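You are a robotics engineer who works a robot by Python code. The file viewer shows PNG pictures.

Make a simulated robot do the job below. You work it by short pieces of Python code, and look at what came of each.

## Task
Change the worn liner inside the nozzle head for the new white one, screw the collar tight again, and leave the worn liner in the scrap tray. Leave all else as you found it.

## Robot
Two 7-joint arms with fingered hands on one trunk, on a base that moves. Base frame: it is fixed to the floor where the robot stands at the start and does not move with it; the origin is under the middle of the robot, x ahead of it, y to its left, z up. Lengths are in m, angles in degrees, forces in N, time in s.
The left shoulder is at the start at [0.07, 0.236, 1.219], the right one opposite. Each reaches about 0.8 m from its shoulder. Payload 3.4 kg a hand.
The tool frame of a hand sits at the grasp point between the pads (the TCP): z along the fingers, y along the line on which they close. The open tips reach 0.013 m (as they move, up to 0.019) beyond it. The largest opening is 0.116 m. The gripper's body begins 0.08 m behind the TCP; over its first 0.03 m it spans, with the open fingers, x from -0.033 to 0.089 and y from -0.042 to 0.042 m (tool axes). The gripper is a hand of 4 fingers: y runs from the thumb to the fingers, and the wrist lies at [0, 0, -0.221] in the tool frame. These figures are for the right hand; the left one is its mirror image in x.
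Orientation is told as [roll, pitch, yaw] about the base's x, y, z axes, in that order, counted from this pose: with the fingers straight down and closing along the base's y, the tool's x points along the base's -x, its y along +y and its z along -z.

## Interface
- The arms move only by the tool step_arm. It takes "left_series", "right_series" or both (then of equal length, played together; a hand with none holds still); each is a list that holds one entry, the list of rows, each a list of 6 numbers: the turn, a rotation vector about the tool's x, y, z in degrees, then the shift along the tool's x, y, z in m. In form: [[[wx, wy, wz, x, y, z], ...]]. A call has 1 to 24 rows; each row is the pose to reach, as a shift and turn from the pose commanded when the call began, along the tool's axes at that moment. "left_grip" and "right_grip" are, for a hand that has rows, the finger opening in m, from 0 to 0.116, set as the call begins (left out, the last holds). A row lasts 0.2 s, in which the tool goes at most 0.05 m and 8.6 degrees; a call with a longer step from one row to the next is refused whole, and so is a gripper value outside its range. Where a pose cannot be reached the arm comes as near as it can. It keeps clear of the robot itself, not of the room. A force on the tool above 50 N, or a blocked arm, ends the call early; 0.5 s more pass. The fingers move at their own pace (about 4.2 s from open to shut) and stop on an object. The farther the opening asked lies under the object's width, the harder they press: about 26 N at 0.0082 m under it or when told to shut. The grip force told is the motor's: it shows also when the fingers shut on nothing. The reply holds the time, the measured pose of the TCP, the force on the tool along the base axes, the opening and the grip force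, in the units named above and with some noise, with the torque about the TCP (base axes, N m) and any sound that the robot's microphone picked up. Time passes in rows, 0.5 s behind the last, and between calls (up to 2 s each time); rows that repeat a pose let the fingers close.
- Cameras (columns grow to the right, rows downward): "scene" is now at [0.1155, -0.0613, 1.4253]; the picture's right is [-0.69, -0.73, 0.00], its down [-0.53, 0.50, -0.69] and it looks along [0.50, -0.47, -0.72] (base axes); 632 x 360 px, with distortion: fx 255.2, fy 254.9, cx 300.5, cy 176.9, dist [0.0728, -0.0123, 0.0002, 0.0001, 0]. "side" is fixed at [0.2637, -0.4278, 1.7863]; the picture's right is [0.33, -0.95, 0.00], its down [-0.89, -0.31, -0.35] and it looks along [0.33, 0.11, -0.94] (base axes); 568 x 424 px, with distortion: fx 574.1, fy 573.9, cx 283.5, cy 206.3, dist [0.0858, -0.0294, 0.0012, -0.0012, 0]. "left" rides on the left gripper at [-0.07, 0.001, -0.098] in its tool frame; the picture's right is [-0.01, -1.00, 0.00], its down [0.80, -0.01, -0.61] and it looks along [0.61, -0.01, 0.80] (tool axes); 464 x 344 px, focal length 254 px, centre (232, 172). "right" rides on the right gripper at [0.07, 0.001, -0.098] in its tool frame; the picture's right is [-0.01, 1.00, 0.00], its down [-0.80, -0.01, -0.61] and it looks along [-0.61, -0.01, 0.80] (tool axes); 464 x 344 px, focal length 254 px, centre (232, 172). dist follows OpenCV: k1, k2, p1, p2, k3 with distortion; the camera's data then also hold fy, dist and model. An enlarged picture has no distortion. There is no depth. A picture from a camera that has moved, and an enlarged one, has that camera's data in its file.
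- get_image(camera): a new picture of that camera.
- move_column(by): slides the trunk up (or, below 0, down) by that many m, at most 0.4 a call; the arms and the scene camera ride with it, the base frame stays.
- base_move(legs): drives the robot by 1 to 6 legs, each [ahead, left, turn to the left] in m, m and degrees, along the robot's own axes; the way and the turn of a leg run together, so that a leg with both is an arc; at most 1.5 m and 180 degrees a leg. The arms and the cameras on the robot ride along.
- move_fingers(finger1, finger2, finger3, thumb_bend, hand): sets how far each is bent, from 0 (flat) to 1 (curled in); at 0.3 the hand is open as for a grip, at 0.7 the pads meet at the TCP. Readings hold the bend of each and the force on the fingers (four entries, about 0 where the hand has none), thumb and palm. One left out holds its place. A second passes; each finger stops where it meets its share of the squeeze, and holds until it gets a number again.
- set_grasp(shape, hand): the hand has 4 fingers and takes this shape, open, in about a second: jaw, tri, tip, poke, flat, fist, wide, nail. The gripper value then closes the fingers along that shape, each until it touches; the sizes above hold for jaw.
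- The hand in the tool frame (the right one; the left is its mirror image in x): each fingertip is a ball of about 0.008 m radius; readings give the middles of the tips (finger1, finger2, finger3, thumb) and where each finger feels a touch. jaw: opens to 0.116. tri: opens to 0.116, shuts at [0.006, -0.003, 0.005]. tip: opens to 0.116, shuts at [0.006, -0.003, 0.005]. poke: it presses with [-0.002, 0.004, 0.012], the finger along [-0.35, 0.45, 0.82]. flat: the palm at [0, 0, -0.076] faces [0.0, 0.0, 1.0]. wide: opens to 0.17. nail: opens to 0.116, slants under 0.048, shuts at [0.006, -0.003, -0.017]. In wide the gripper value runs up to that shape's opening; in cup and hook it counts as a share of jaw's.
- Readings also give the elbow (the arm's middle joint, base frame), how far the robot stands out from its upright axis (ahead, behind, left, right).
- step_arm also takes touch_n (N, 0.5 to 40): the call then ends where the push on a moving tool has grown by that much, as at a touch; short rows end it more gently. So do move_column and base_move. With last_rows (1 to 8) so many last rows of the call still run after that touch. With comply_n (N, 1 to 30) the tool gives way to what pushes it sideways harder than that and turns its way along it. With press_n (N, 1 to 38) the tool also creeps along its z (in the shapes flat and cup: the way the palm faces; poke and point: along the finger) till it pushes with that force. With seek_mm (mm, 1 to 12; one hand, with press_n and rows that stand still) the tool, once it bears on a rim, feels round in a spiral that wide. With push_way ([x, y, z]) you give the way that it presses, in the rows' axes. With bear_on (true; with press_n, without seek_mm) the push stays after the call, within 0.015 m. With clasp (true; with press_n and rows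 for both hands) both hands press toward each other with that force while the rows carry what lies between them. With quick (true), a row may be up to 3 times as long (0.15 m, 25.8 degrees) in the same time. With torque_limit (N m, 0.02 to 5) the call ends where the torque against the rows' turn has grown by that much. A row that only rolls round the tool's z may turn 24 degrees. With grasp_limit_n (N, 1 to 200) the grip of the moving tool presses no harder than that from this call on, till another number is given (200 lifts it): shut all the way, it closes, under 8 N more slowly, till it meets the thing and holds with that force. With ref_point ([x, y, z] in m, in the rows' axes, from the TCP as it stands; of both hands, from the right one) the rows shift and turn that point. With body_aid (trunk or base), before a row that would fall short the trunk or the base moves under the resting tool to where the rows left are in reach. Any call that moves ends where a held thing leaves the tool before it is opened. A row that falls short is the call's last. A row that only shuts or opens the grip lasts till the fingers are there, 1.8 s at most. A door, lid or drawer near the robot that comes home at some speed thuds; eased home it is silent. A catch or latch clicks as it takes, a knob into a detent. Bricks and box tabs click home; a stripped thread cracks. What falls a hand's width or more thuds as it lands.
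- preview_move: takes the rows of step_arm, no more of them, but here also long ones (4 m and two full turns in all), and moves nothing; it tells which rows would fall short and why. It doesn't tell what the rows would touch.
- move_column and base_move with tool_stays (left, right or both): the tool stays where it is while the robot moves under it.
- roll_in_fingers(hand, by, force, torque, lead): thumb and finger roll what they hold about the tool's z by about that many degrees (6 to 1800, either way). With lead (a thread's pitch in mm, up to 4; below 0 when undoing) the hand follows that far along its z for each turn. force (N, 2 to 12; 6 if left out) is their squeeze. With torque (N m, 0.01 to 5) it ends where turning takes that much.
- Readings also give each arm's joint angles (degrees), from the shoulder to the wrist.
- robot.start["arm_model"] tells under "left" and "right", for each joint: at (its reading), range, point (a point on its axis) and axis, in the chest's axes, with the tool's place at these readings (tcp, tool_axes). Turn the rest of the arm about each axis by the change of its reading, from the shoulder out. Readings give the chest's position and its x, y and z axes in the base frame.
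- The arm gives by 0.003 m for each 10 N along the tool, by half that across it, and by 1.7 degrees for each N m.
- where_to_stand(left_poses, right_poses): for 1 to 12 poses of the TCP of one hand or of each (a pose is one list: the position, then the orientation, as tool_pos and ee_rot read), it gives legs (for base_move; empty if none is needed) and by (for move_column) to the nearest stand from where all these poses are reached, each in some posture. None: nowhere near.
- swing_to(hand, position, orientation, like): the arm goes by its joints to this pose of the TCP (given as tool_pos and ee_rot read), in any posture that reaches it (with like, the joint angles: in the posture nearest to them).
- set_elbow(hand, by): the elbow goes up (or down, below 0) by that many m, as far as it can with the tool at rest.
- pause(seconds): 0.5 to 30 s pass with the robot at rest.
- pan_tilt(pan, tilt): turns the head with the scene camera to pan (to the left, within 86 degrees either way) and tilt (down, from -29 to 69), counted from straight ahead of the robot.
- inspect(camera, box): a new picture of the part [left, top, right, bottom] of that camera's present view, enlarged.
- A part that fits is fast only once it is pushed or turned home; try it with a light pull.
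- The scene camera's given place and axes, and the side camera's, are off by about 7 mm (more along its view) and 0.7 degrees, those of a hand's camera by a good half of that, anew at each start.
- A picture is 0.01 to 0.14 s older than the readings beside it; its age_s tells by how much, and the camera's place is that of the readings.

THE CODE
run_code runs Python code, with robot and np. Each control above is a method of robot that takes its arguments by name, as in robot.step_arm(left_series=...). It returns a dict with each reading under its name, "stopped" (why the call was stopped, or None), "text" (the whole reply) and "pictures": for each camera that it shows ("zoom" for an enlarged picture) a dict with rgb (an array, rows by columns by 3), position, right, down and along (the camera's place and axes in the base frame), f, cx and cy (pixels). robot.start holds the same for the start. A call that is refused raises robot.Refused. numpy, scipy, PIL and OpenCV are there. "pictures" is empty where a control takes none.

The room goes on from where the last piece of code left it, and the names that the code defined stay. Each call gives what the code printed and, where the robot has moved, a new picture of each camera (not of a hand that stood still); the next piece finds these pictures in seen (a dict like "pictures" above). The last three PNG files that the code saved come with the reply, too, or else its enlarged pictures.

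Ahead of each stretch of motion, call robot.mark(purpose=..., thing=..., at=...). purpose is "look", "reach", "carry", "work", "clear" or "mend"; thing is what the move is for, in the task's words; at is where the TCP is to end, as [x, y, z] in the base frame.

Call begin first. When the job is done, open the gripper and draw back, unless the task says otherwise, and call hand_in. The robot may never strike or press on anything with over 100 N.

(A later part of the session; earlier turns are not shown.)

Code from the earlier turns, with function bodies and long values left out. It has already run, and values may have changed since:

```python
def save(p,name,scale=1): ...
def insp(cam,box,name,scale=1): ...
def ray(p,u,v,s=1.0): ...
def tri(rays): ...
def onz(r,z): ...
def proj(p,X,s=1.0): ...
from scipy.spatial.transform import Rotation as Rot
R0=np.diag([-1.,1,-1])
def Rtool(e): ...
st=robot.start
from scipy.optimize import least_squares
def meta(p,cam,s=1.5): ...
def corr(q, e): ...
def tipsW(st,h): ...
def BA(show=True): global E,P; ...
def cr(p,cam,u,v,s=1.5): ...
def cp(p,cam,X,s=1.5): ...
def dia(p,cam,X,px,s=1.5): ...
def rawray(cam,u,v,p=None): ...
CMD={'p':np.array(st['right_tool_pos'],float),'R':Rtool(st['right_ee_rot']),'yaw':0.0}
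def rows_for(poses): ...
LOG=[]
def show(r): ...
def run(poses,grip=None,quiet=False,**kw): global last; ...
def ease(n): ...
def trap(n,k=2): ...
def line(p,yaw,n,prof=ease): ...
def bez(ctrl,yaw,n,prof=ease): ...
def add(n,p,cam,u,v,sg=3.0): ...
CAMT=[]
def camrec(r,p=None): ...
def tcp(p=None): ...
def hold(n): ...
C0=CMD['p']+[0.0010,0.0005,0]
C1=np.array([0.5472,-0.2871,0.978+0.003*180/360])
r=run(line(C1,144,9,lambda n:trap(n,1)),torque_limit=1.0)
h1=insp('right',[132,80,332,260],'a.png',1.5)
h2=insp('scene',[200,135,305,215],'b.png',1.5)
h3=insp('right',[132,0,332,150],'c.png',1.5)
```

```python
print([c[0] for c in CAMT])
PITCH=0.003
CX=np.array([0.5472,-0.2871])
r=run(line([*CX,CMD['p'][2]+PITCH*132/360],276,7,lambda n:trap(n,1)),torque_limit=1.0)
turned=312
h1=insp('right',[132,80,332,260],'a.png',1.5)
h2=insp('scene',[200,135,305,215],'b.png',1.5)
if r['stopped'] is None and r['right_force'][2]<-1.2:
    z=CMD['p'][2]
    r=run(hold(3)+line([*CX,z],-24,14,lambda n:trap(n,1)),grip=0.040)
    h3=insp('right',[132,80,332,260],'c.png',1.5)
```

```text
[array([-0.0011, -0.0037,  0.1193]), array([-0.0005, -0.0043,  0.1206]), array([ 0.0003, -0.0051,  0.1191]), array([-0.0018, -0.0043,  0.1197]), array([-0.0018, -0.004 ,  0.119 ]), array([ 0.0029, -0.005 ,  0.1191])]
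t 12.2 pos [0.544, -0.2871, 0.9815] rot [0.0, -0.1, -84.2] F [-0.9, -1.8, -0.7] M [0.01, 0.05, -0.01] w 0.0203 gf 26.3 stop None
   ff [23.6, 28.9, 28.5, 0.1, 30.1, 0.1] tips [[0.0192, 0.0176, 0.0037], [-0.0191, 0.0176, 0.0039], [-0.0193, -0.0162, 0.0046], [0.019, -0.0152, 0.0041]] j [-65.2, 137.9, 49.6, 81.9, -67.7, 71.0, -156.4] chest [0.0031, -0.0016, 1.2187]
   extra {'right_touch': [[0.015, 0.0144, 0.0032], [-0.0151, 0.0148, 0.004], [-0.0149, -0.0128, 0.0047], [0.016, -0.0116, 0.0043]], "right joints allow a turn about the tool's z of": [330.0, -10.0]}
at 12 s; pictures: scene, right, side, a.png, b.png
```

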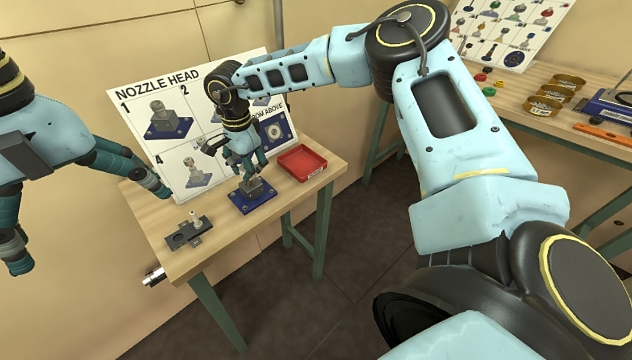

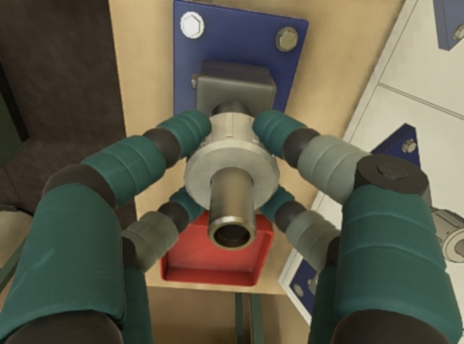

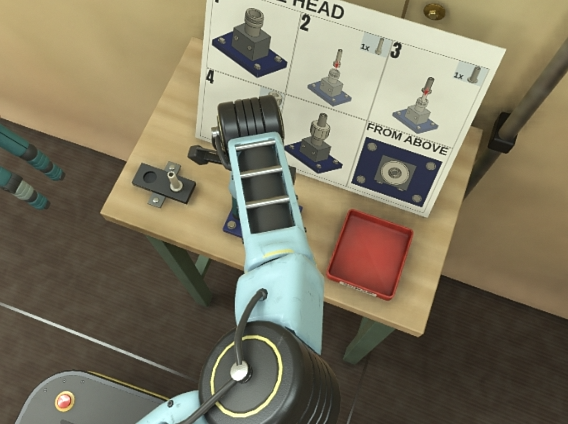

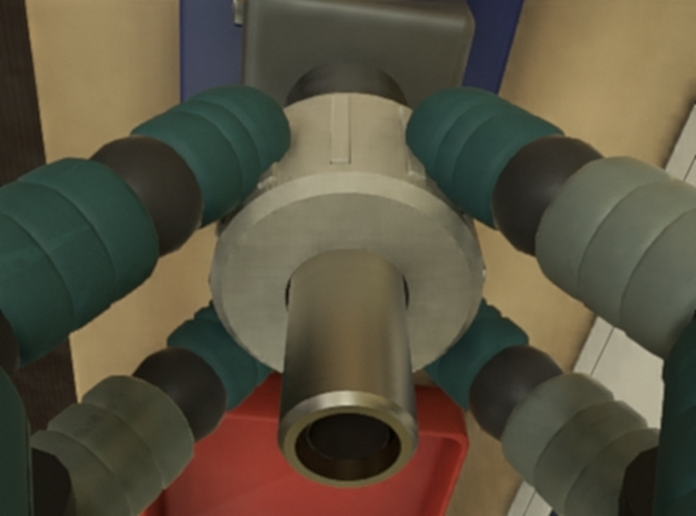

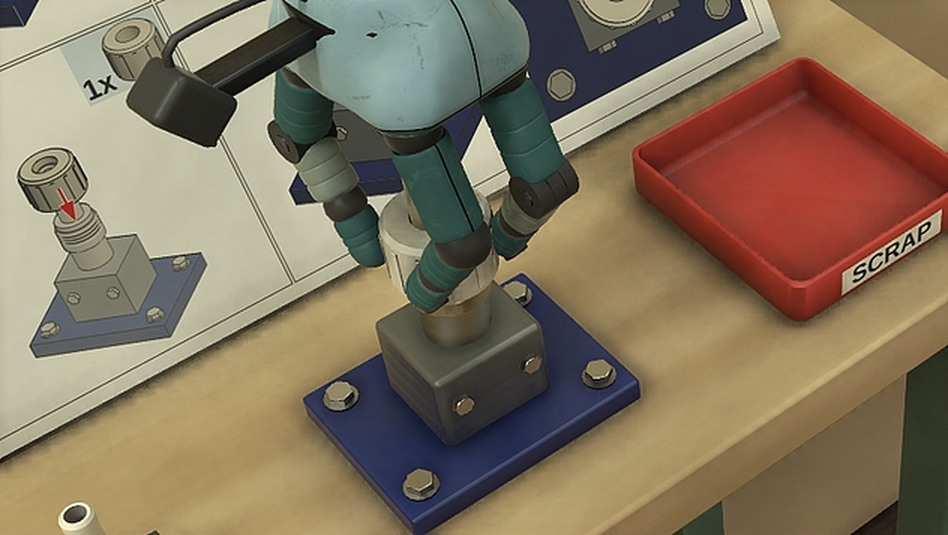

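```python
z=CMD['p'][2]
r=run(hold(3)+line([*CX,z],-24,14,lambda n:trap(n,1)),grip=0.040)
h3=insp('right',[132,80,332,260],'c.png',1.5)
r=run(hold(1),grip=0.0)
if r['stopped'] is None and r['right_width']>0.015:
    r=run(line([*CX,z+PITCH*300/360+0.0012],276,14,lambda n:trap(n,1)),torque_limit=1.0)
    turned+=300
h1=insp('right',[132,80,332,260],'a.png',1.5)
h2=insp('scene',[200,135,305,215],'b.png',1.5)
```

```text
t 16.8 pos [0.5451, -0.285, 0.9826] rot [0.1, 0.1, -23.8] F [0.3, 0.8, -0.1] M [0.0, 0.0, 0.02] w 0.0399 gf 0.1 stop None
   ff [0.0, 0.1, 0.0, 0.1, 0.1, 0.0] tips [[0.0193, 0.0283, 0.0049], [-0.0185, 0.0282, 0.0043], [-0.0191, -0.0283, 0.0059], [0.018, -0.0273, 0.0047]] j [-57.8, 143.9, 36.3, 81.8, -56.7, 64.4, 139.5] chest [0.0028, -0.0011, 1.2184]
   extra {"right joints allow a turn about the tool's z of": [30.0, -310.0]}
t 19.6 pos [0.546, -0.2843, 0.9824] rot [0.1, 0.1, -23.7] F [-1.1, -2.1, -0.3] M [-0.03, -0.07, 0.04] w 0.0214 gf 25.7 stop None
   ff [23.1, 23.2, 22.5, 0.0, 22.7, 0.0] tips [[0.0185, 0.0157, 0.0043], [-0.0191, 0.0185, 0.0045], [-0.0195, -0.0183, 0.0034], [0.0182, -0.0148, 0.0029]] j [-57.7, 143.9, 36.2, 82.0, -56.8, 64.2, 139.5] chest [0.0029, -0.0016, 1.2184]
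   extra {'left_mean force': [-0.07, -0.03, -0.07], 'right_mean force': [-0.44, -0.83, 0.07], 'right_touch': [[0.0144, 0.0123, 0.0036], [-0.0153, 0.0149, 0.0038], [-0.0153, -0.0157, 0.0035], [0.0162, -0.0116, 0.0023]], "right joints allow a turn about the tool's z of": [30.0, -310.0]}
t 23.0 pos [0.5455, -0.2853, 0.9838] rot [0.2, -0.2, -84.2] F [2.2, 1.3, -3.0] M [0.02, -0.02, -0.01] w 0.0212 gf 26.3 stop None
   ff [26.2, 27.3, 24.9, 0.1, 26.5, 0.0] tips [[0.0185, 0.0157, 0.0043], [-0.0185, 0.0166, 0.0038], [-0.0195, -0.0183, 0.0034], [0.0192, -0.0152, 0.0037]] j [-65.5, 137.2, 51.0, 82.3, -68.8, 71.7, -155.9] chest [0.0051, -0.0008, 1.2198]
   extra {'right_touch': [[0.0147, 0.0131, 0.0032], [-0.0153, 0.0137, 0.0033], [-0.0146, -0.0152, 0.0037], [0.0163, -0.0121, 0.0034]], "right joints allow a turn about the tool's z of": [330.0, -10.0]}
at 23 s; pictures: scene, right, side, c.png, a.png, b.png
```

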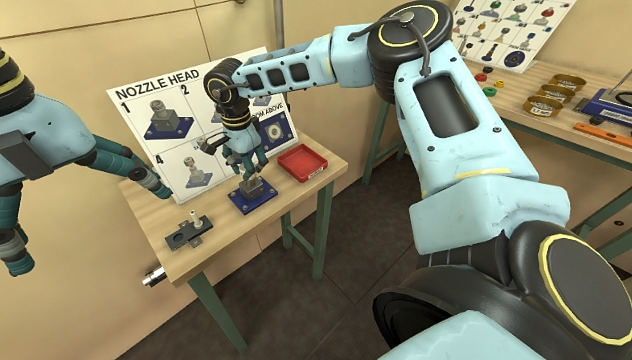

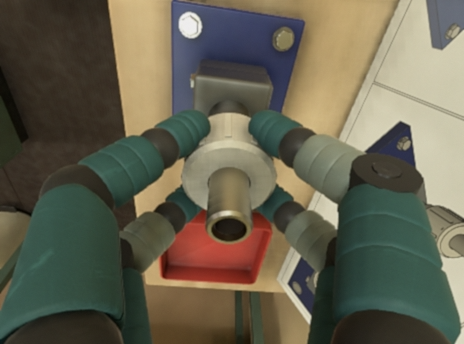

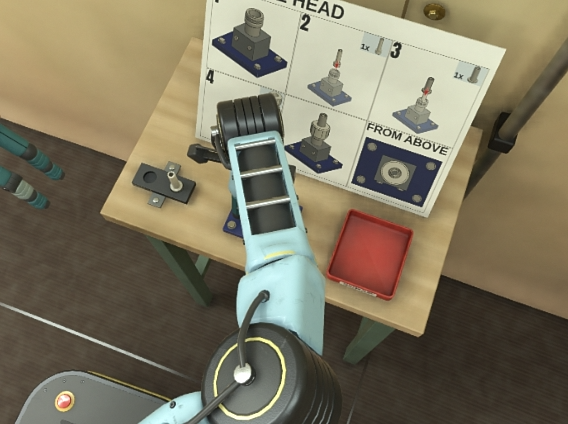

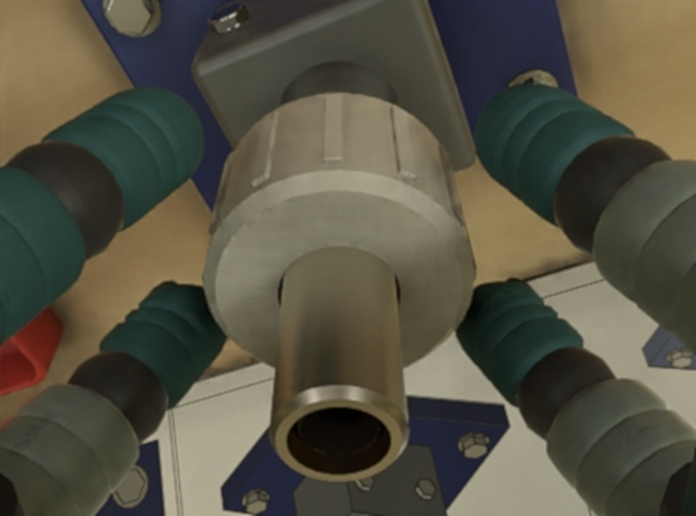

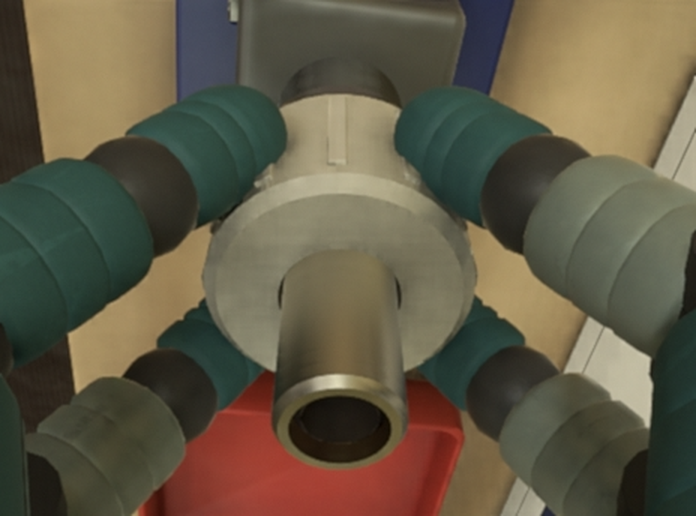

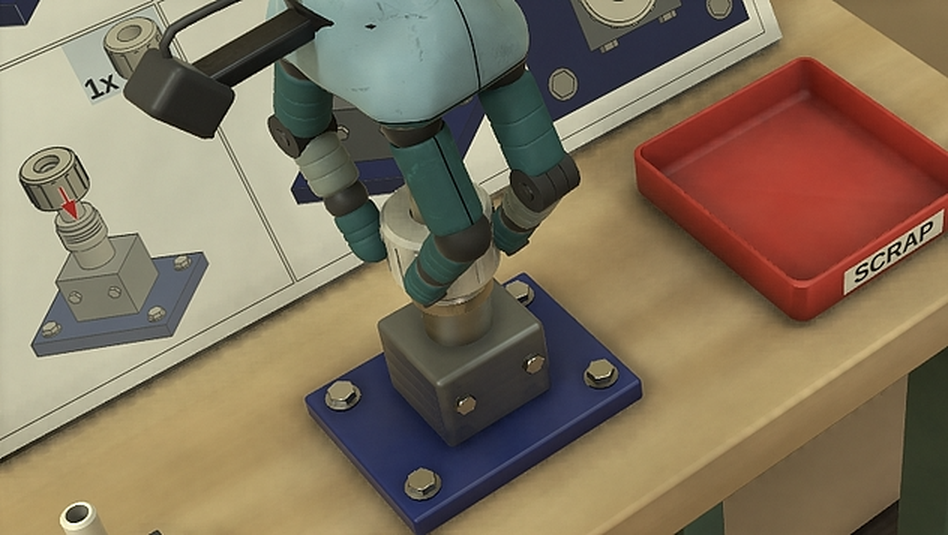

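```python
def unstroke(extra=0.002):
    global turned
    z=0.978+PITCH*turned/360
    r=run(hold(3)+line([*CX,z],-24,14,lambda n:trap(n,1)),grip=0.040)
    r=run(hold(1),grip=0.0)
    if r['stopped'] is None and r['right_width']>0.015:
        r=run(line([*CX,z+PITCH*300/360+extra],276,14,lambda n:trap(n,1)),torque_limit=1.0)
        turned+=300
    return r
r=unstroke()
print(turned,CMD['p'])
h1=insp('right',[132,80,332,260],'a.png',1.5)
h2=insp('scene',[200,135,305,215],'b.png',1.5)
```

```text
t 28.2 pos [0.5448, -0.2845, 0.9845] rot [0.0, 0.0, -23.8] F [-0.1, -0.5, 0.1] M [-0.02, 0.02, -0.03] w 0.0406 gf 0.0 stop None
   ff [0.0, 0.1, 0.0, 0.0, 0.0, 0.0] tips [[0.0187, 0.0279, 0.005], [-0.0188, 0.0286, 0.0039], [-0.0194, -0.0274, 0.0036], [0.0176, -0.028, 0.0044]] j [-57.3, 144.1, 36.0, 81.9, -56.4, 64.5, 139.5] chest [0.0031, -0.0013, 1.2179]
   extra {"right joints allow a turn about the tool's z of": [30.0, -310.0]}
t 30.8 pos [0.5449, -0.2846, 0.9837] rot [0.0, 0.0, -23.7] F [-0.5, -0.8, 0.2] M [0.02, -0.02, 0.03] w 0.0219 gf 24.0 stop None
   ff [20.2, 20.6, 19.5, 0.1, 19.6, 0.0] tips [[0.0193, 0.0164, 0.0035], [-0.0196, 0.0181, 0.0039], [-0.0188, -0.0186, 0.0042], [0.0187, -0.0162, 0.0033]] j [-57.3, 144.1, 35.9, 82.2, -56.5, 64.2, 139.6] chest [0.0053, -0.0026, 1.2184]
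   extra {'left_mean force': [0.11, -0.05, 0.16], 'right_mean force': [-0.51, -0.53, 0.18], 'right_touch': [[0.0154, 0.012, 0.0041], [-0.0154, 0.0152, 0.0042], [-0.0151, -0.0158, 0.0044], [0.0149, -0.012, 0.0025]], "right joints allow a turn about the tool's z of": [30.0, -310.0]}
t 34.4 pos [0.5463, -0.2854, 0.9862] rot [-0.2, -0.1, -84.0] F [0.4, 1.0, -11.0] M [-0.04, -0.01, -0.05] w 0.0215 gf 25.9 stop None
   ff [24.8, 25.0, 24.5, 0.1, 25.4, 0.0] tips [[0.0193, 0.0164, 0.0035], [-0.0196, 0.0181, 0.0039], [-0.0189, -0.0177, 0.003], [0.0184, -0.015, 0.0042]] j [-65.4, 137.4, 51.1, 82.0, -68.4, 72.3, -156.1] chest [0.0053, -0.0011, 1.2181]
   extra {'right_touch': [[0.0153, 0.0133, 0.0044], [-0.0148, 0.0147, 0.0035], [-0.014, -0.0146, 0.0034], [0.0158, -0.0112, 0.0043]], "right joints allow a turn about the tool's z of": [330.0, -10.0]}
912 [ 0.5472 -0.2871  0.9876]
at 34 s; pictures: scene, side, a.png, b.png
```

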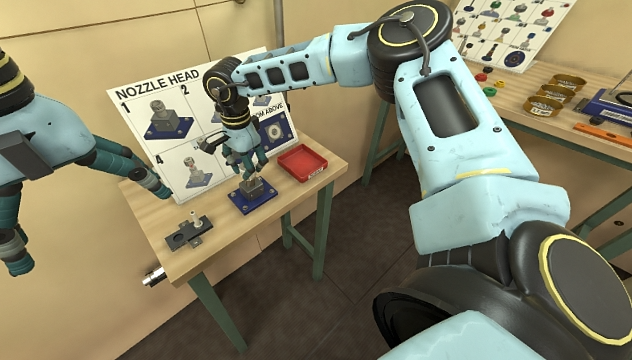

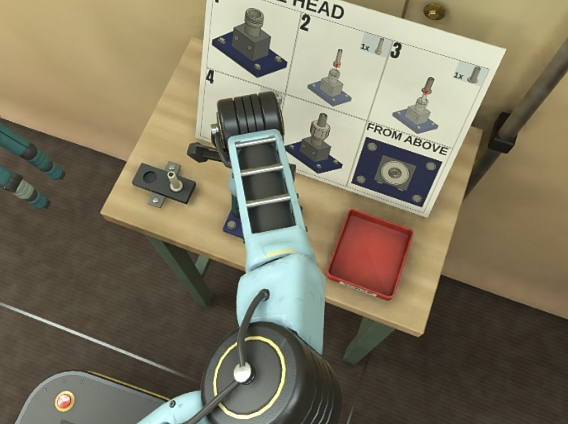

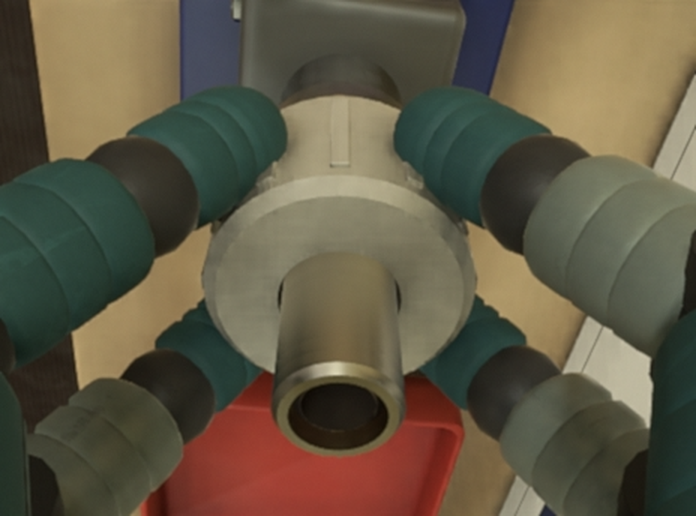

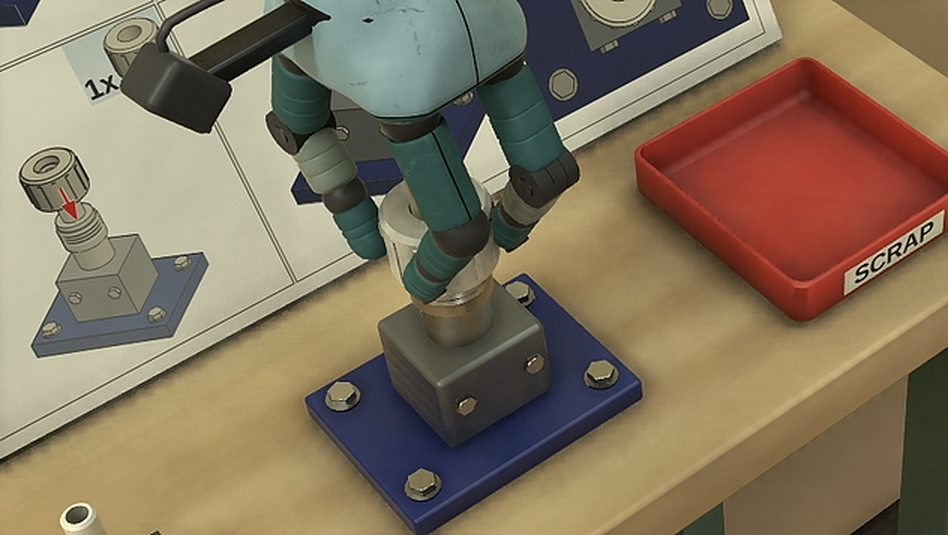

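```python
PITCH=0.0026
r=unstroke(0.0018)
print(turned,CMD['p'])
h1=insp('right',[132,80,332,260],'a.png',1.5)
h2=insp('scene',[200,135,305,215],'b.png',1.5)
```

```text
t 40.0 pos [0.5446, -0.2843, 0.9871] rot [-0.1, 0.0, -23.7] F [0.0, 0.2, 0.3] M [-0.02, 0.0, 0.0] w 0.04 gf 0.0 stop None
   ff [0.0, 0.0, 0.0, 0.0, 0.1, 0.1] tips [[0.0192, 0.0287, 0.0039], [-0.0191, 0.0282, 0.0043], [-0.0189, -0.0275, 0.005], [0.0191, -0.0281, 0.005]] j [-56.1, 145.4, 33.7, 81.9, -54.2, 63.4, 138.6] chest [0.0043, -0.0009, 1.2188]
   extra {"right joints allow a turn about the tool's z of": [30.0, -310.0]}
t 41.9 pos [0.5463, -0.2851, 0.985] rot [0.0, 0.0, -23.7] F [-0.3, -1.5, -0.3] M [-0.01, -0.07, 0.0] w 0.0204 gf 23.4 stop None
   ff [18.9, 19.6, 19.6, 0.1, 19.0, 0.0] tips [[0.0193, 0.0166, 0.0037], [-0.0195, 0.0179, 0.0038], [-0.0187, -0.0177, 0.0045], [0.0193, -0.0151, 0.0039]] j [-57.0, 144.5, 35.3, 82.0, -55.8, 64.0, 139.2] chest [0.0043, -0.0024, 1.219]
   extra {'left_mean force': [0.25, 0.17, -0.18], 'right_mean force': [-0.09, -0.69, -0.26], 'right_touch': [[0.0146, 0.0133, 0.0033], [-0.0154, 0.0152, 0.0043], [-0.015, -0.0132, 0.0032], [0.016, -0.0117, 0.0045]], "right joints allow a turn about the tool's z of": [30.0, -310.0]}
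t 46.2 pos [0.5454, -0.2843, 0.9903] rot [0.0, 0.1, -84.1] F [-0.4, -1.1, 0.1] M [-0.03, 0.01, -0.03] w 0.0202 gf 17.8 stop None
   ff [18.8, 19.9, 20.9, 0.1, 18.7, 0.0] tips [[0.0193, 0.0157, 0.0045], [-0.0195, 0.0179, 0.0038], [-0.0187, -0.0177, 0.0045], [0.0183, -0.0157, 0.0036]] j [-64.6, 137.5, 50.4, 81.9, -67.7, 72.0, -156.5] chest [0.0044, -0.0019, 1.2177]
   extra {'right_touch': [[0.0148, 0.0129, 0.0043], [-0.0152, 0.0149, 0.0043], [-0.0152, -0.016, 0.0043], [0.0163, -0.0117, 0.0041]], "right joints allow a turn about the tool's z of": [330.0, -10.0]}
1212 [ 0.5472 -0.2871  0.9886]
at 46 s; pictures: scene, right, side, a.png, b.png
```

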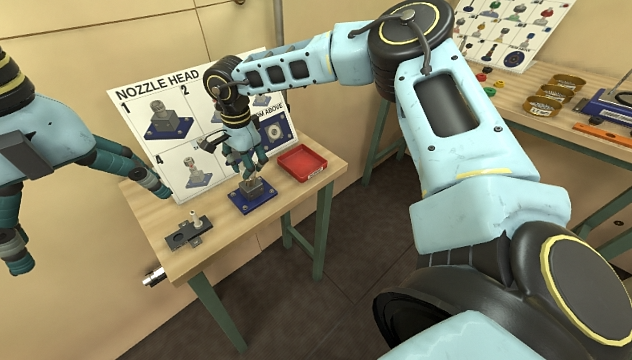

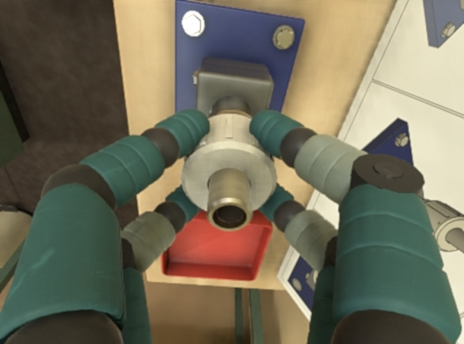

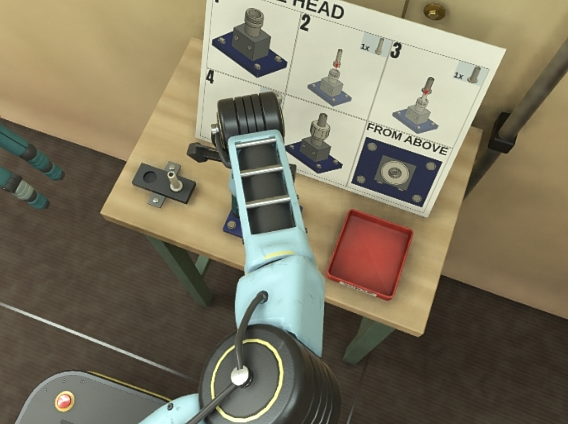

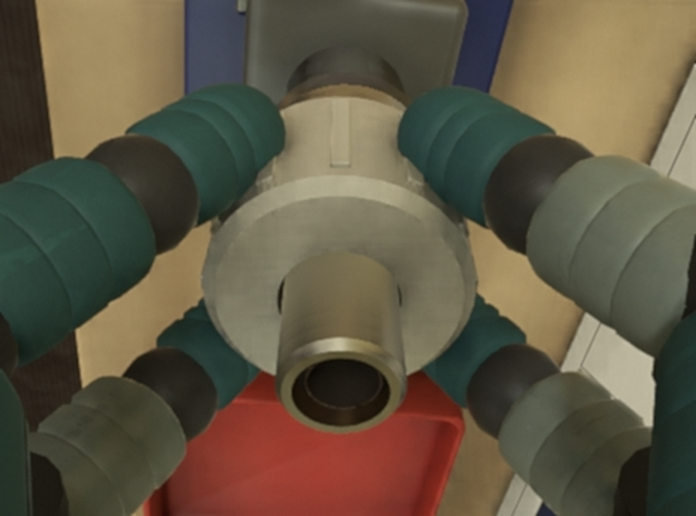

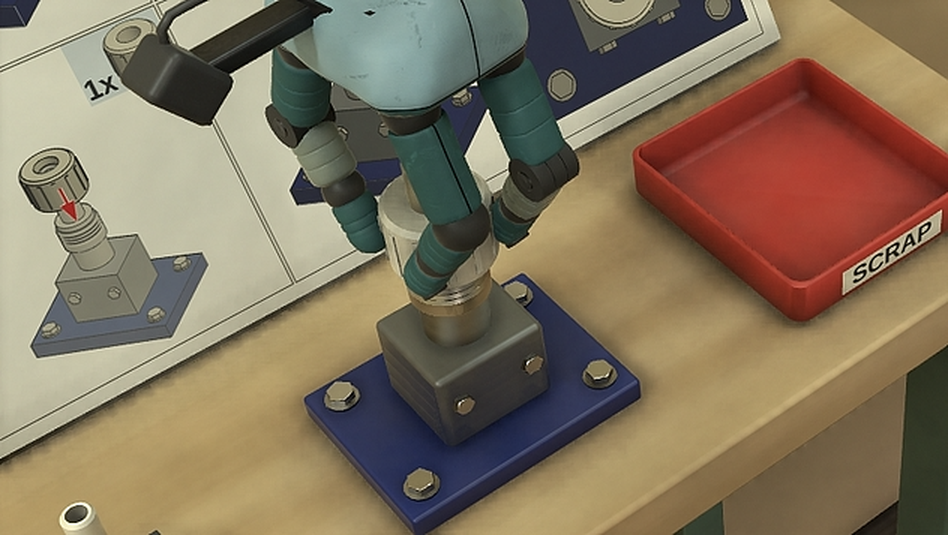

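```python
PARKC=np.array([0.522,-0.1945])
robot.mark(purpose='carry',thing='collar',at=[0.521,-0.193,0.899])
r=run(line([*CX,1.048],276,8),touch_n=6)
h1=insp('right',[132,40,332,260],'a.png',1.5)
h2=insp('scene',[200,135,305,215],'b.png',1.5)
```

```text
t 49.5 pos [0.545, -0.2853, 1.0495] rot [0.0, 0.1, -84.1] F [-0.2, -0.5, 0.6] M [0.0, 0.0, 0.01] w 0.0202 gf 18.1 stop None
   ff [18.7, 20.0, 21.0, 0.1, 18.7, 0.1] tips [[0.0193, 0.0157, 0.0045], [-0.0195, 0.0179, 0.0038], [-0.0187, -0.0177, 0.0045], [0.0183, -0.0157, 0.0036]] j [-59.4, 137.2, 53.3, 80.9, -65.7, 79.7, -157.2] chest [0.0044, -0.0019, 1.2178]
   extra {'right_touch': [[0.0147, 0.013, 0.0048], [-0.0154, 0.015, 0.0043], [-0.0157, -0.015, 0.0044], [0.0153, -0.012, 0.0038]], "right joints allow a turn about the tool's z of": [330.0, -10.0]}
at 49 s; pictures: scene, right, side, a.png, b.png
```

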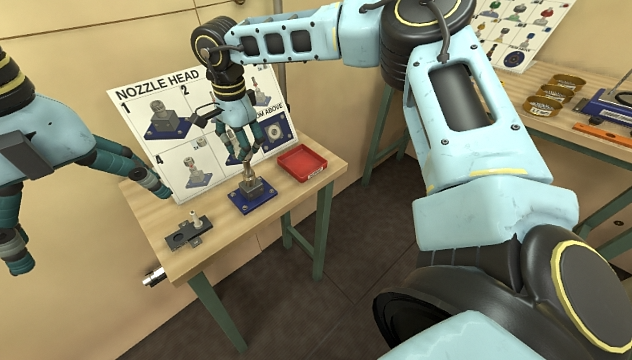

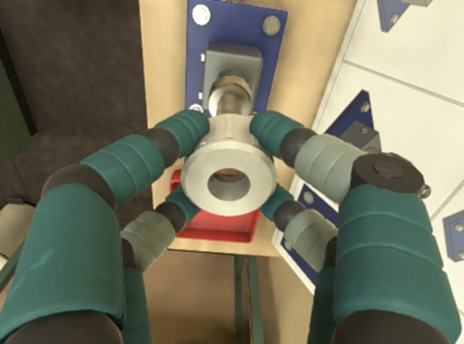

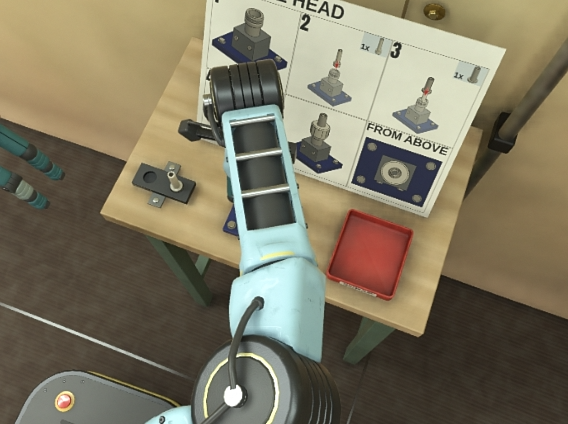

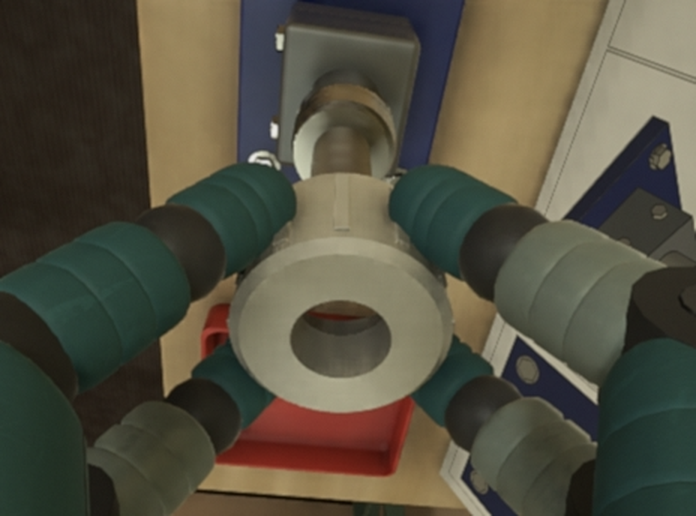

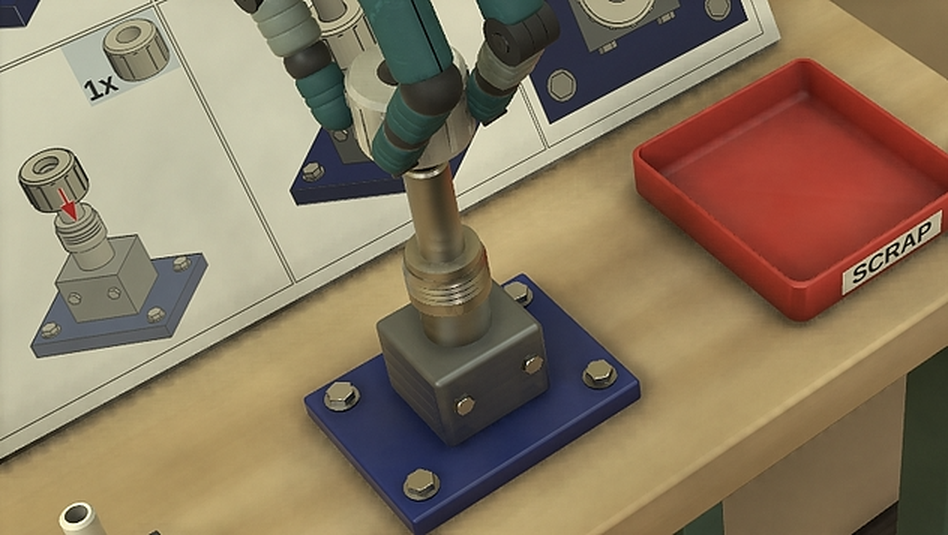

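```python
ref_hi=h1
r=run(bez([[*PARKC,1.055],[*PARKC,1.03],[*PARKC,0.906]],270,10))
free=[LOG[-1]]
r=run(line([*PARKC,0.894],270,8,lambda n:np.arange(1,n+1)/n),touch_n=2.5)
print(r['text'][:300])
h1=insp('right',[132,40,332,260],'a.png',1.5)
h2=insp('scene',[170,150,290,245],'b.png',1.5)
```

```text
t 51.7 pos [0.5184, -0.1947, 0.9536] rot [0.2, 0.3, -89.0] F [-0.7, -0.1, -0.7] M [-0.03, 0.0, -0.02] w 0.0203 gf 17.9 stop None
   ff [19.6, 21.9, 23.1, 0.1, 21.9, 0.1] tips [[0.0193, 0.0157, 0.0045], [-0.0195, 0.0179, 0.0038], [-0.0187, -0.0177, 0.0045], [0.0183, -0.0157, 0.0036]] j [-65.9, 146.4, 48.9, 90.1, -68.1, 64.1, -136.9] chest [0.0043, -0.0014, 1.2174]
   extra {'right_touch': [[0.0146, 0.013, 0.0038], [-0.0158, 0.0157, 0.004], [-0.0145, -0.0138, 0.004], [0.0157, -0.012, 0.0033]], 'right hand out of reach, approached as far as the arm can': 'row 8 (row 8: joint 1, 2 at its end (1 is at the shoulder); short by 0.025 m and 1.0 degrees)', "right joints allow a turn about the tool's z of": [310.0, -30.0]}
t 54.0 pos [0.5167, -0.1966, 0.9442] rot [0.5, 0.6, -88.9] F [-0.8, 0.5, 0.1] M [0.02, -0.03, -0.01] w 0.0203 gf 18.9 stop None
   ff [19.5, 21.3, 23.4, 0.0, 21.6, 0.1] tips [[0.0193, 0.0157, 0.0045], [-0.0195, 0.0179, 0.0038], [-0.0187, -0.0177, 0.0045], [0.0183, -0.0157, 0.0036]] j [-66.6, 145.8, 48.0, 91.2, -69.1, 62.1, -136.4] chest [0.0044, -0.0015, 1.2174]
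   extra {'right_touch': [[0.0154, 0.0135, 0.0037], [-0.0146, 0.0143, 0.0041], [-0.015, -0.014, 0.0049], [0.0156, -0.0115, 0.0038]], 'right hand out of reach, approached as far as the arm can': 'row 8 (row 8: joint 1, 2 at its end (1 is at the shoulder); short by 0.003 m and 0.0 degrees)', "right joints allow a turn about the tool's z of": [310.0, -30.0]}
clock: 54.0
left_tool_pos: [0.4102, -0.0226, 1.1838]
left_ee_rot: [0.2, 0.1, -0.1]
left_force: [-0.2, -1.4, -0.5]
left_moment: [0.0, 0.0, 0.03]
left_width: 0.116
left_grasp_force: 0.0
left_shape: jaw
left_bend: [0.3, 0.3, 0.3, 0.3]
left_finger forces: [0.0, 0.0, 0.0, 0.0, 0.0, 0.0]
left_fingertips:
at 54 s; pictures: scene, right, side, a.png, b.png
```

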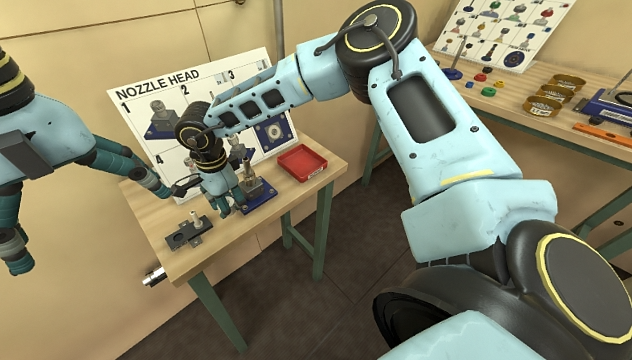

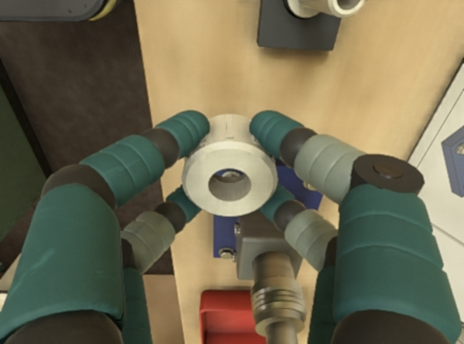

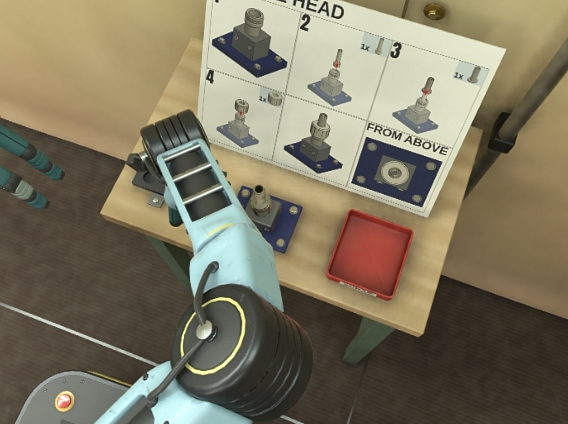

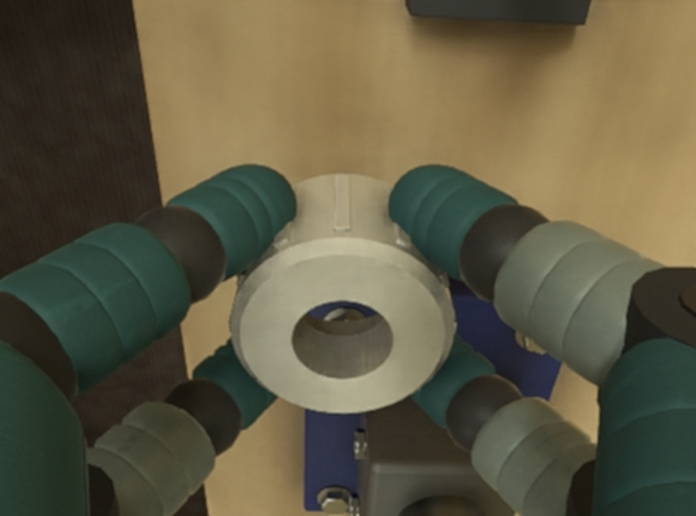

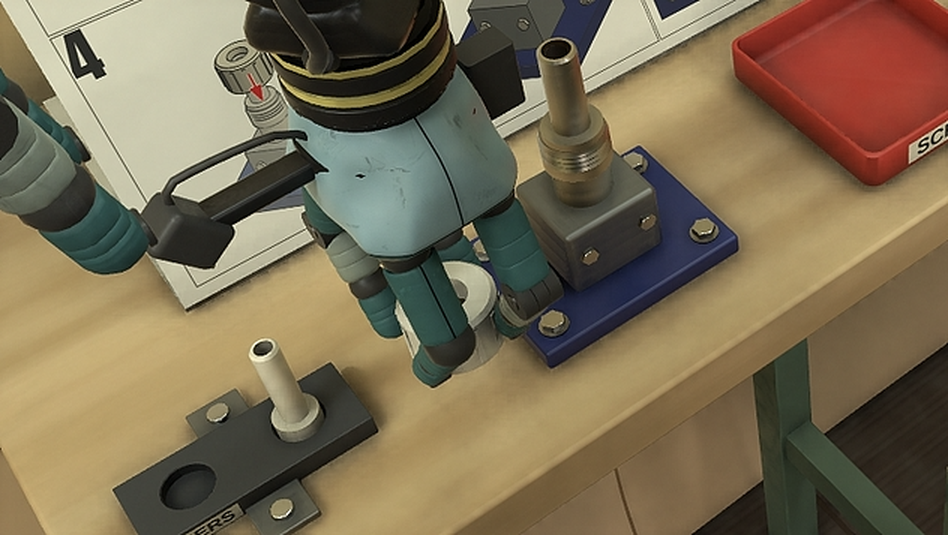

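```python
AM=st['arm_model']['right']
def fk(q):
    Rm=np.eye(3);t=np.zeros(3);el=None
    for i in range(7):
        a=np.array(AM['axis'][i]);a/=np.linalg.norm(a);p=np.array(AM['point'][i])
        if i==3: el=Rm@p+t
        Ri=Rot.from_rotvec(a*np.radians(q[i]-AM['at'][i])).as_matrix()
        t=t+Rm@(p-Ri@p);Rm=Rm@Ri
    return Rm@np.array(AM['tcp'])+t,Rm@np.array(AM['tool_axes']).T,el
q0=np.array(last['right_joint angles']);ch=np.array(last['chest position'])
print(fk(q0)[0]+ch,last['right_tool_pos'])
RG=np.array(AM['range'])
from scipy.optimize import minimize
def margin(p,yaw,shift,head=0):
    Rb=Rot.from_euler('z',head,degrees=True).as_matrix()
    pt=Rb.T@(np.array(p)-ch-np.array(shift));Rt=Rtool([0,0,yaw-head])
    def eq(x):
        a,b,_=fk(x[:7]);return np.r_[(a-pt)*100,Rot.from_matrix(b.T@Rt).as_rotvec()*30]
    cons=[{'type':'eq','fun':eq},{'type':'ineq','fun':lambda x:np.r_[x[:6]-RG[:6,0]-x[7],RG[:6,1]-x[:6]-x[7],x[1]-100]}]
    s=minimize(lambda x:-x[7]+1e-4*np.sum((x[:7]-q0)**2),np.r_[q0,0],constraints=cons,method='SLSQP',options={'maxiter':60})
    return (round(s.x[7]) if np.abs(eq(s.x)).max()<0.05 else None),s.x[:7].round()
need={'parkC':[0.521,-0.193,0.899],'over':[0.546,-0.286,1.08],'collar':[0.546,-0.286,0.978],'liner':[0.551,-0.131,0.935],'parkS':[0.503,-0.378,0.915],'tray':[0.535,-0.46,0.935]}
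for sh in ([0,0,-0.05],[0.075,0,-0.04],[0.075,0.05,-0.04],[0.06,0.08,-0.04],[0.09,0.08,-0.04],[0.1,0.05,-0.04],[0.09,0.08,0],[0.12,0.08,0]):
    o={k:margin(v,270,sh) for k,v in need.items()}
    print(sh,{k:(v[0],v[1][6]) for k,v in o.items()})
print(last['stands out'],last['robot x, y, heading'])
CMD.update(p=np.array(last['right_tool_pos']),R=Rtool(last['right_ee_rot']),yaw=271.1)
print(robot.preview_move(right_series=[rows_for([(np.array([0.521,-0.193,0.899]),Rtool([0,0,270]))])])['text'])
```

```text
[ 0.5153 -0.1958  0.9456] [0.5167, -0.1966, 0.9442]
[0, 0, -0.05] {'parkC': (-1, np.float64(-137.0)), 'over': (9, np.float64(-153.0)), 'collar': (8, np.float64(-153.0)), 'liner': (-9, np.float64(-134.0)), 'parkS': (16, np.float64(-163.0)), 'tray': (11, np.float64(-184.0))}
[0.075, 0, -0.04] {'parkC': (6, np.float64(-124.0)), 'over': (21, np.float64(-144.0)), 'collar': (19, np.float64(-143.0)), 'liner': (-1, np.float64(-122.0)), 'parkS': (30, np.float64(-153.0)), 'tray': (28, np.float64(-172.0))}
[0.075, 0.05, -0.04] {'parkC': (12, np.float64(-132.0)), 'over': (25, np.float64(-152.0)), 'collar': (23, np.float64(-151.0)), 'liner': (5, np.float64(-128.0)), 'parkS': (34, np.float64(-163.0)), 'tray': (28, np.float64(-183.0))}
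[0.06, 0.08, -0.04] {'parkC': (13, np.float64(-139.0)), 'over': (25, np.float64(-158.0)), 'collar': (22, np.float64(-158.0)), 'liner': (6, np.float64(-134.0)), 'parkS': (31, np.float64(-170.0)), 'tray': (21, np.float64(-193.0))}
[0.09, 0.08, -0.04] {'parkC': (17, np.float64(-135.0)), 'over': (27, np.float64(-156.0)), 'collar': (28, np.float64(-154.0)), 'liner': (10, np.float64(-130.0)), 'parkS': (42, np.float64(-166.0)), 'tray': (31, np.float64(-187.0))}
[0.1, 0.05, -0.04] {'parkC': (15, np.float64(-128.0)), 'over': (27, np.float64(-151.0)), 'collar': (28, np.float64(-148.0)), 'liner': (7, np.float64(-124.0)), 'parkS': (36, np.float64(-160.0)), 'tray': (36, np.float64(-179.0))}
[0.09, 0.08, 0] {'parkC': (12, np.float64(-134.0)), 'over': (30, np.float64(-155.0)), 'collar': (25, np.float64(-155.0)), 'liner': (6, np.float64(-129.0)), 'parkS': (34, np.float64(-168.0)), 'tray': (24, np.float64(-192.0))}
[0.12, 0.08, 0] {'parkC': (16, np.float64(-129.0)), 'over': (32, np.float64(-153.0)), 'collar': (32, np.float64(-151.0)), 'liner': (9, np.float64(-125.0)), 'parkS': (37, np.float64(-166.0)), 'tray': (36, np.float64(-185.0))}
[0.573, 0.263, 0.318, 0.451] [0.0004, -0.0039, 0.2]
right hand would fall short: row 1 (row 1: joint 1, 2 at its end (1 is at the shoulder); short by 0.043 m and 1.0 degrees; another posture of the arm reaches the last pose; with body_aid the robot looks for a place from which the rows are in reach)
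right fingertips at the last pose, as now bent (base frame): [[0.537, -0.174, 0.894], [0.539, -0.212, 0.894], [0.503, -0.212, 0.894], [0.505, -0.174, 0.894]]
at 54 s; pictures: scene, side
```

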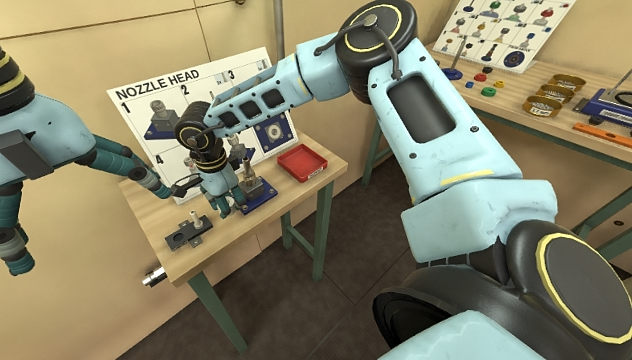

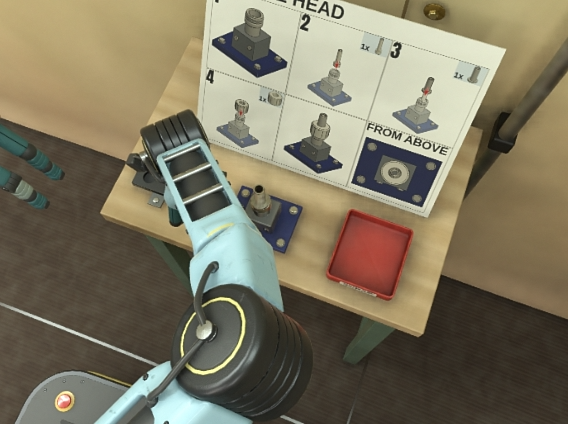

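```python
print('base front',onz(rawray('side',100,371),0.25),onz(rawray('side',165,398),0.25))
robot.mark(purpose='carry',thing='collar',at=[0.521,-0.193,0.899])
r=robot.base_move(legs=[[0.09,0.095,0]],tool_stays='right');last=r;LOG.append(r);show(r);print(r['robot x, y, heading'],r['stands out'])
def sync(r):
    y=r['right_ee_rot'][2];y+=360*round((CMD['yaw']-y)/360)
    CMD.update(p=np.array(r['right_tool_pos']),R=Rtool(r['right_ee_rot']),yaw=y)
sync(r)
def prev(poses):
    ps=[(np.array(a[0],float),Rtool([0,0,a[1]])) for a in poses]
    r=robot.preview_move(right_series=[rows_for(ps)]);return r
print(prev(line([0.521,-0.193,0.895],270,6))['text'])
print(prev(line([0.551,-0.131,0.93],260,6))['text'])
print(robot.preview_move(right_series=[[[0,0,0,0,0,0]]])['text'])
print(tipsW(r,'right'))
```

```text
base front [0.2255 0.0645 0.25  ] [ 0.2175 -0.1179  0.25  ]
t 58.2 pos [0.5159, -0.1937, 0.9438] rot [0.5, 0.6, -88.8] F [0.2, 0.4, -0.4] M [0.04, 0.01, 0.02] w 0.0205 gf 18.4 stop None
   ff [19.7, 20.9, 23.2, 0.0, 21.4, 0.0] tips [[0.0193, 0.0157, 0.0045], [-0.0195, 0.0179, 0.0038], [-0.0187, -0.0177, 0.0045], [0.0183, -0.0157, 0.0036]] j [-51.2, 120.7, 34.5, 114.9, -80.6, 63.1, -137.0] chest [0.0915, 0.0938, 1.2193]
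   extra {'right_touch': [[0.0148, 0.0134, 0.0044], [-0.0148, 0.0142, 0.0041], [-0.015, -0.0135, 0.0043], [0.015, -0.012, 0.0041]]}
[0.0862, 0.0975, 0.1] [0.507, 0.263, 0.318, 0.542]
every row is in reach
right fingertips at the last pose, as now bent (base frame): [[0.538, -0.175, 0.891], [0.54, -0.213, 0.891], [0.504, -0.213, 0.891], [0.506, -0.175, 0.891]]
every row is in reach
right fingertips at the last pose, as now bent (base frame): [[0.571, -0.116, 0.926], [0.566, -0.154, 0.926], [0.531, -0.147, 0.926], [0.539, -0.11, 0.926]]
every row is in reach
right fingertips at the last pose, as now bent (base frame): [[0.532, -0.175, 0.94], [0.535, -0.213, 0.94], [0.499, -0.214, 0.94], [0.5, -0.176, 0.94]]
[array([ 0.5312, -0.174 ,  0.9396]), array([ 0.5342, -0.2128,  0.94  ]), array([ 0.4986, -0.2127,  0.939 ]), array([ 0.4999, -0.1757,  0.9403])]
at 58 s; pictures: scene, left, side
```

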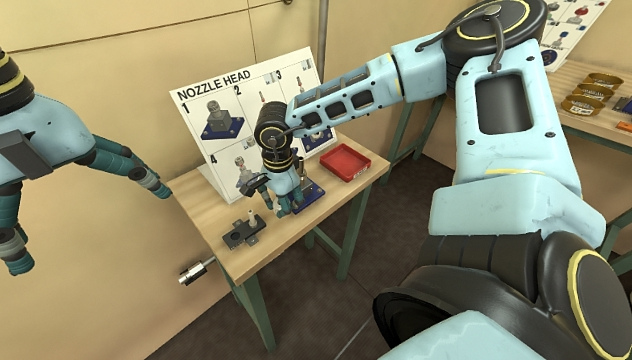

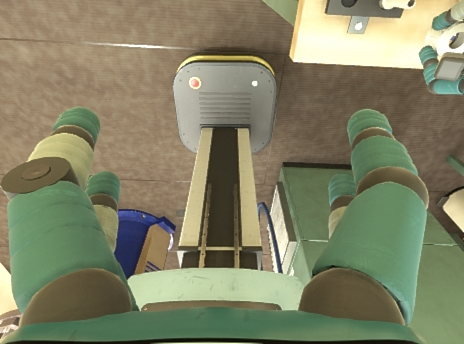

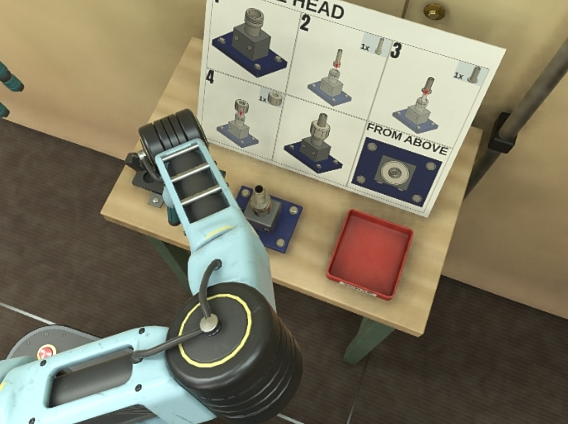

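```python
import time
KT='right fingertips at the last pose, as now bent (base frame)'
def ptips(row): return np.array(robot.preview_move(right_series=[[list(map(float,row))]])[KT])
rng=np.random.default_rng(0)
def sync2(r,n=8):
    sync(r)
    rows=[np.r_[0,0,(180-1e-3)*(i%2),rng.uniform(-0.1,0.1,3)] for i in range(n)]
    T=[ptips(a) for a in rows];t0=np.array(r['right_fingertips'])
    def res(x):
        R=Rot.from_rotvec(x[3:6]).as_matrix()@CMD['R'];t=x[6:].reshape(4,3)
        o=[((x[:3]+R@a[3:]+(R@Rot.from_rotvec(a[:3],degrees=True).as_matrix()@t.T).T-b)/0.0003).ravel() for a,b in zip(rows,T)]
        return np.r_[np.concatenate(o),(t-t0).ravel()/0.0006,x[3:6]/0.002]
    s=least_squares(res,np.r_[CMD['p'],0,0,0,t0.ravel()],x_scale=0.001)
    R=Rot.from_rotvec(s.x[3:6]).as_matrix()@CMD['R'];e=Rot.from_matrix(R@R0).as_euler('xyz',degrees=True)
    print('sync',s.x[:3],e,'rms',np.sqrt(np.mean(s.fun**2)).round(2),'read',r['right_tool_pos'],r['right_ee_rot'])
    CMD.update(p=s.x[:3].copy(),R=R,yaw=e[2]+360*round((CMD['yaw']-e[2])/360))
    return s.x[6:].reshape(4,3)
t0=time.time();print(sync2(last));print(time.time()-t0)
print(sync2(last))
```

```text
sync [ 0.5166 -0.1946  0.944 ] [  0.5546   0.5743 -88.8791] rms 0.86 read [0.5159, -0.1937, 0.9438] [0.5, 0.6, -88.8]
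[[ 0.0189  0.0162  0.0041]
 [-0.0191  0.0179  0.004 ]
 [-0.0191 -0.0181  0.0044]
 [ 0.019  -0.0158  0.0039]]
0.6958498954772949
sync [ 0.5165 -0.1946  0.9439] [  0.5046   0.5506 -88.8425] rms 0.89 read [0.5159, -0.1937, 0.9438] [0.5, 0.6, -88.8]
[[ 0.019   0.0161  0.004 ]
 [-0.0191  0.018   0.0042]
 [-0.0189 -0.018   0.0041]
 [ 0.0191 -0.0159  0.0041]]
at 58 s; pictures: scene, side
```

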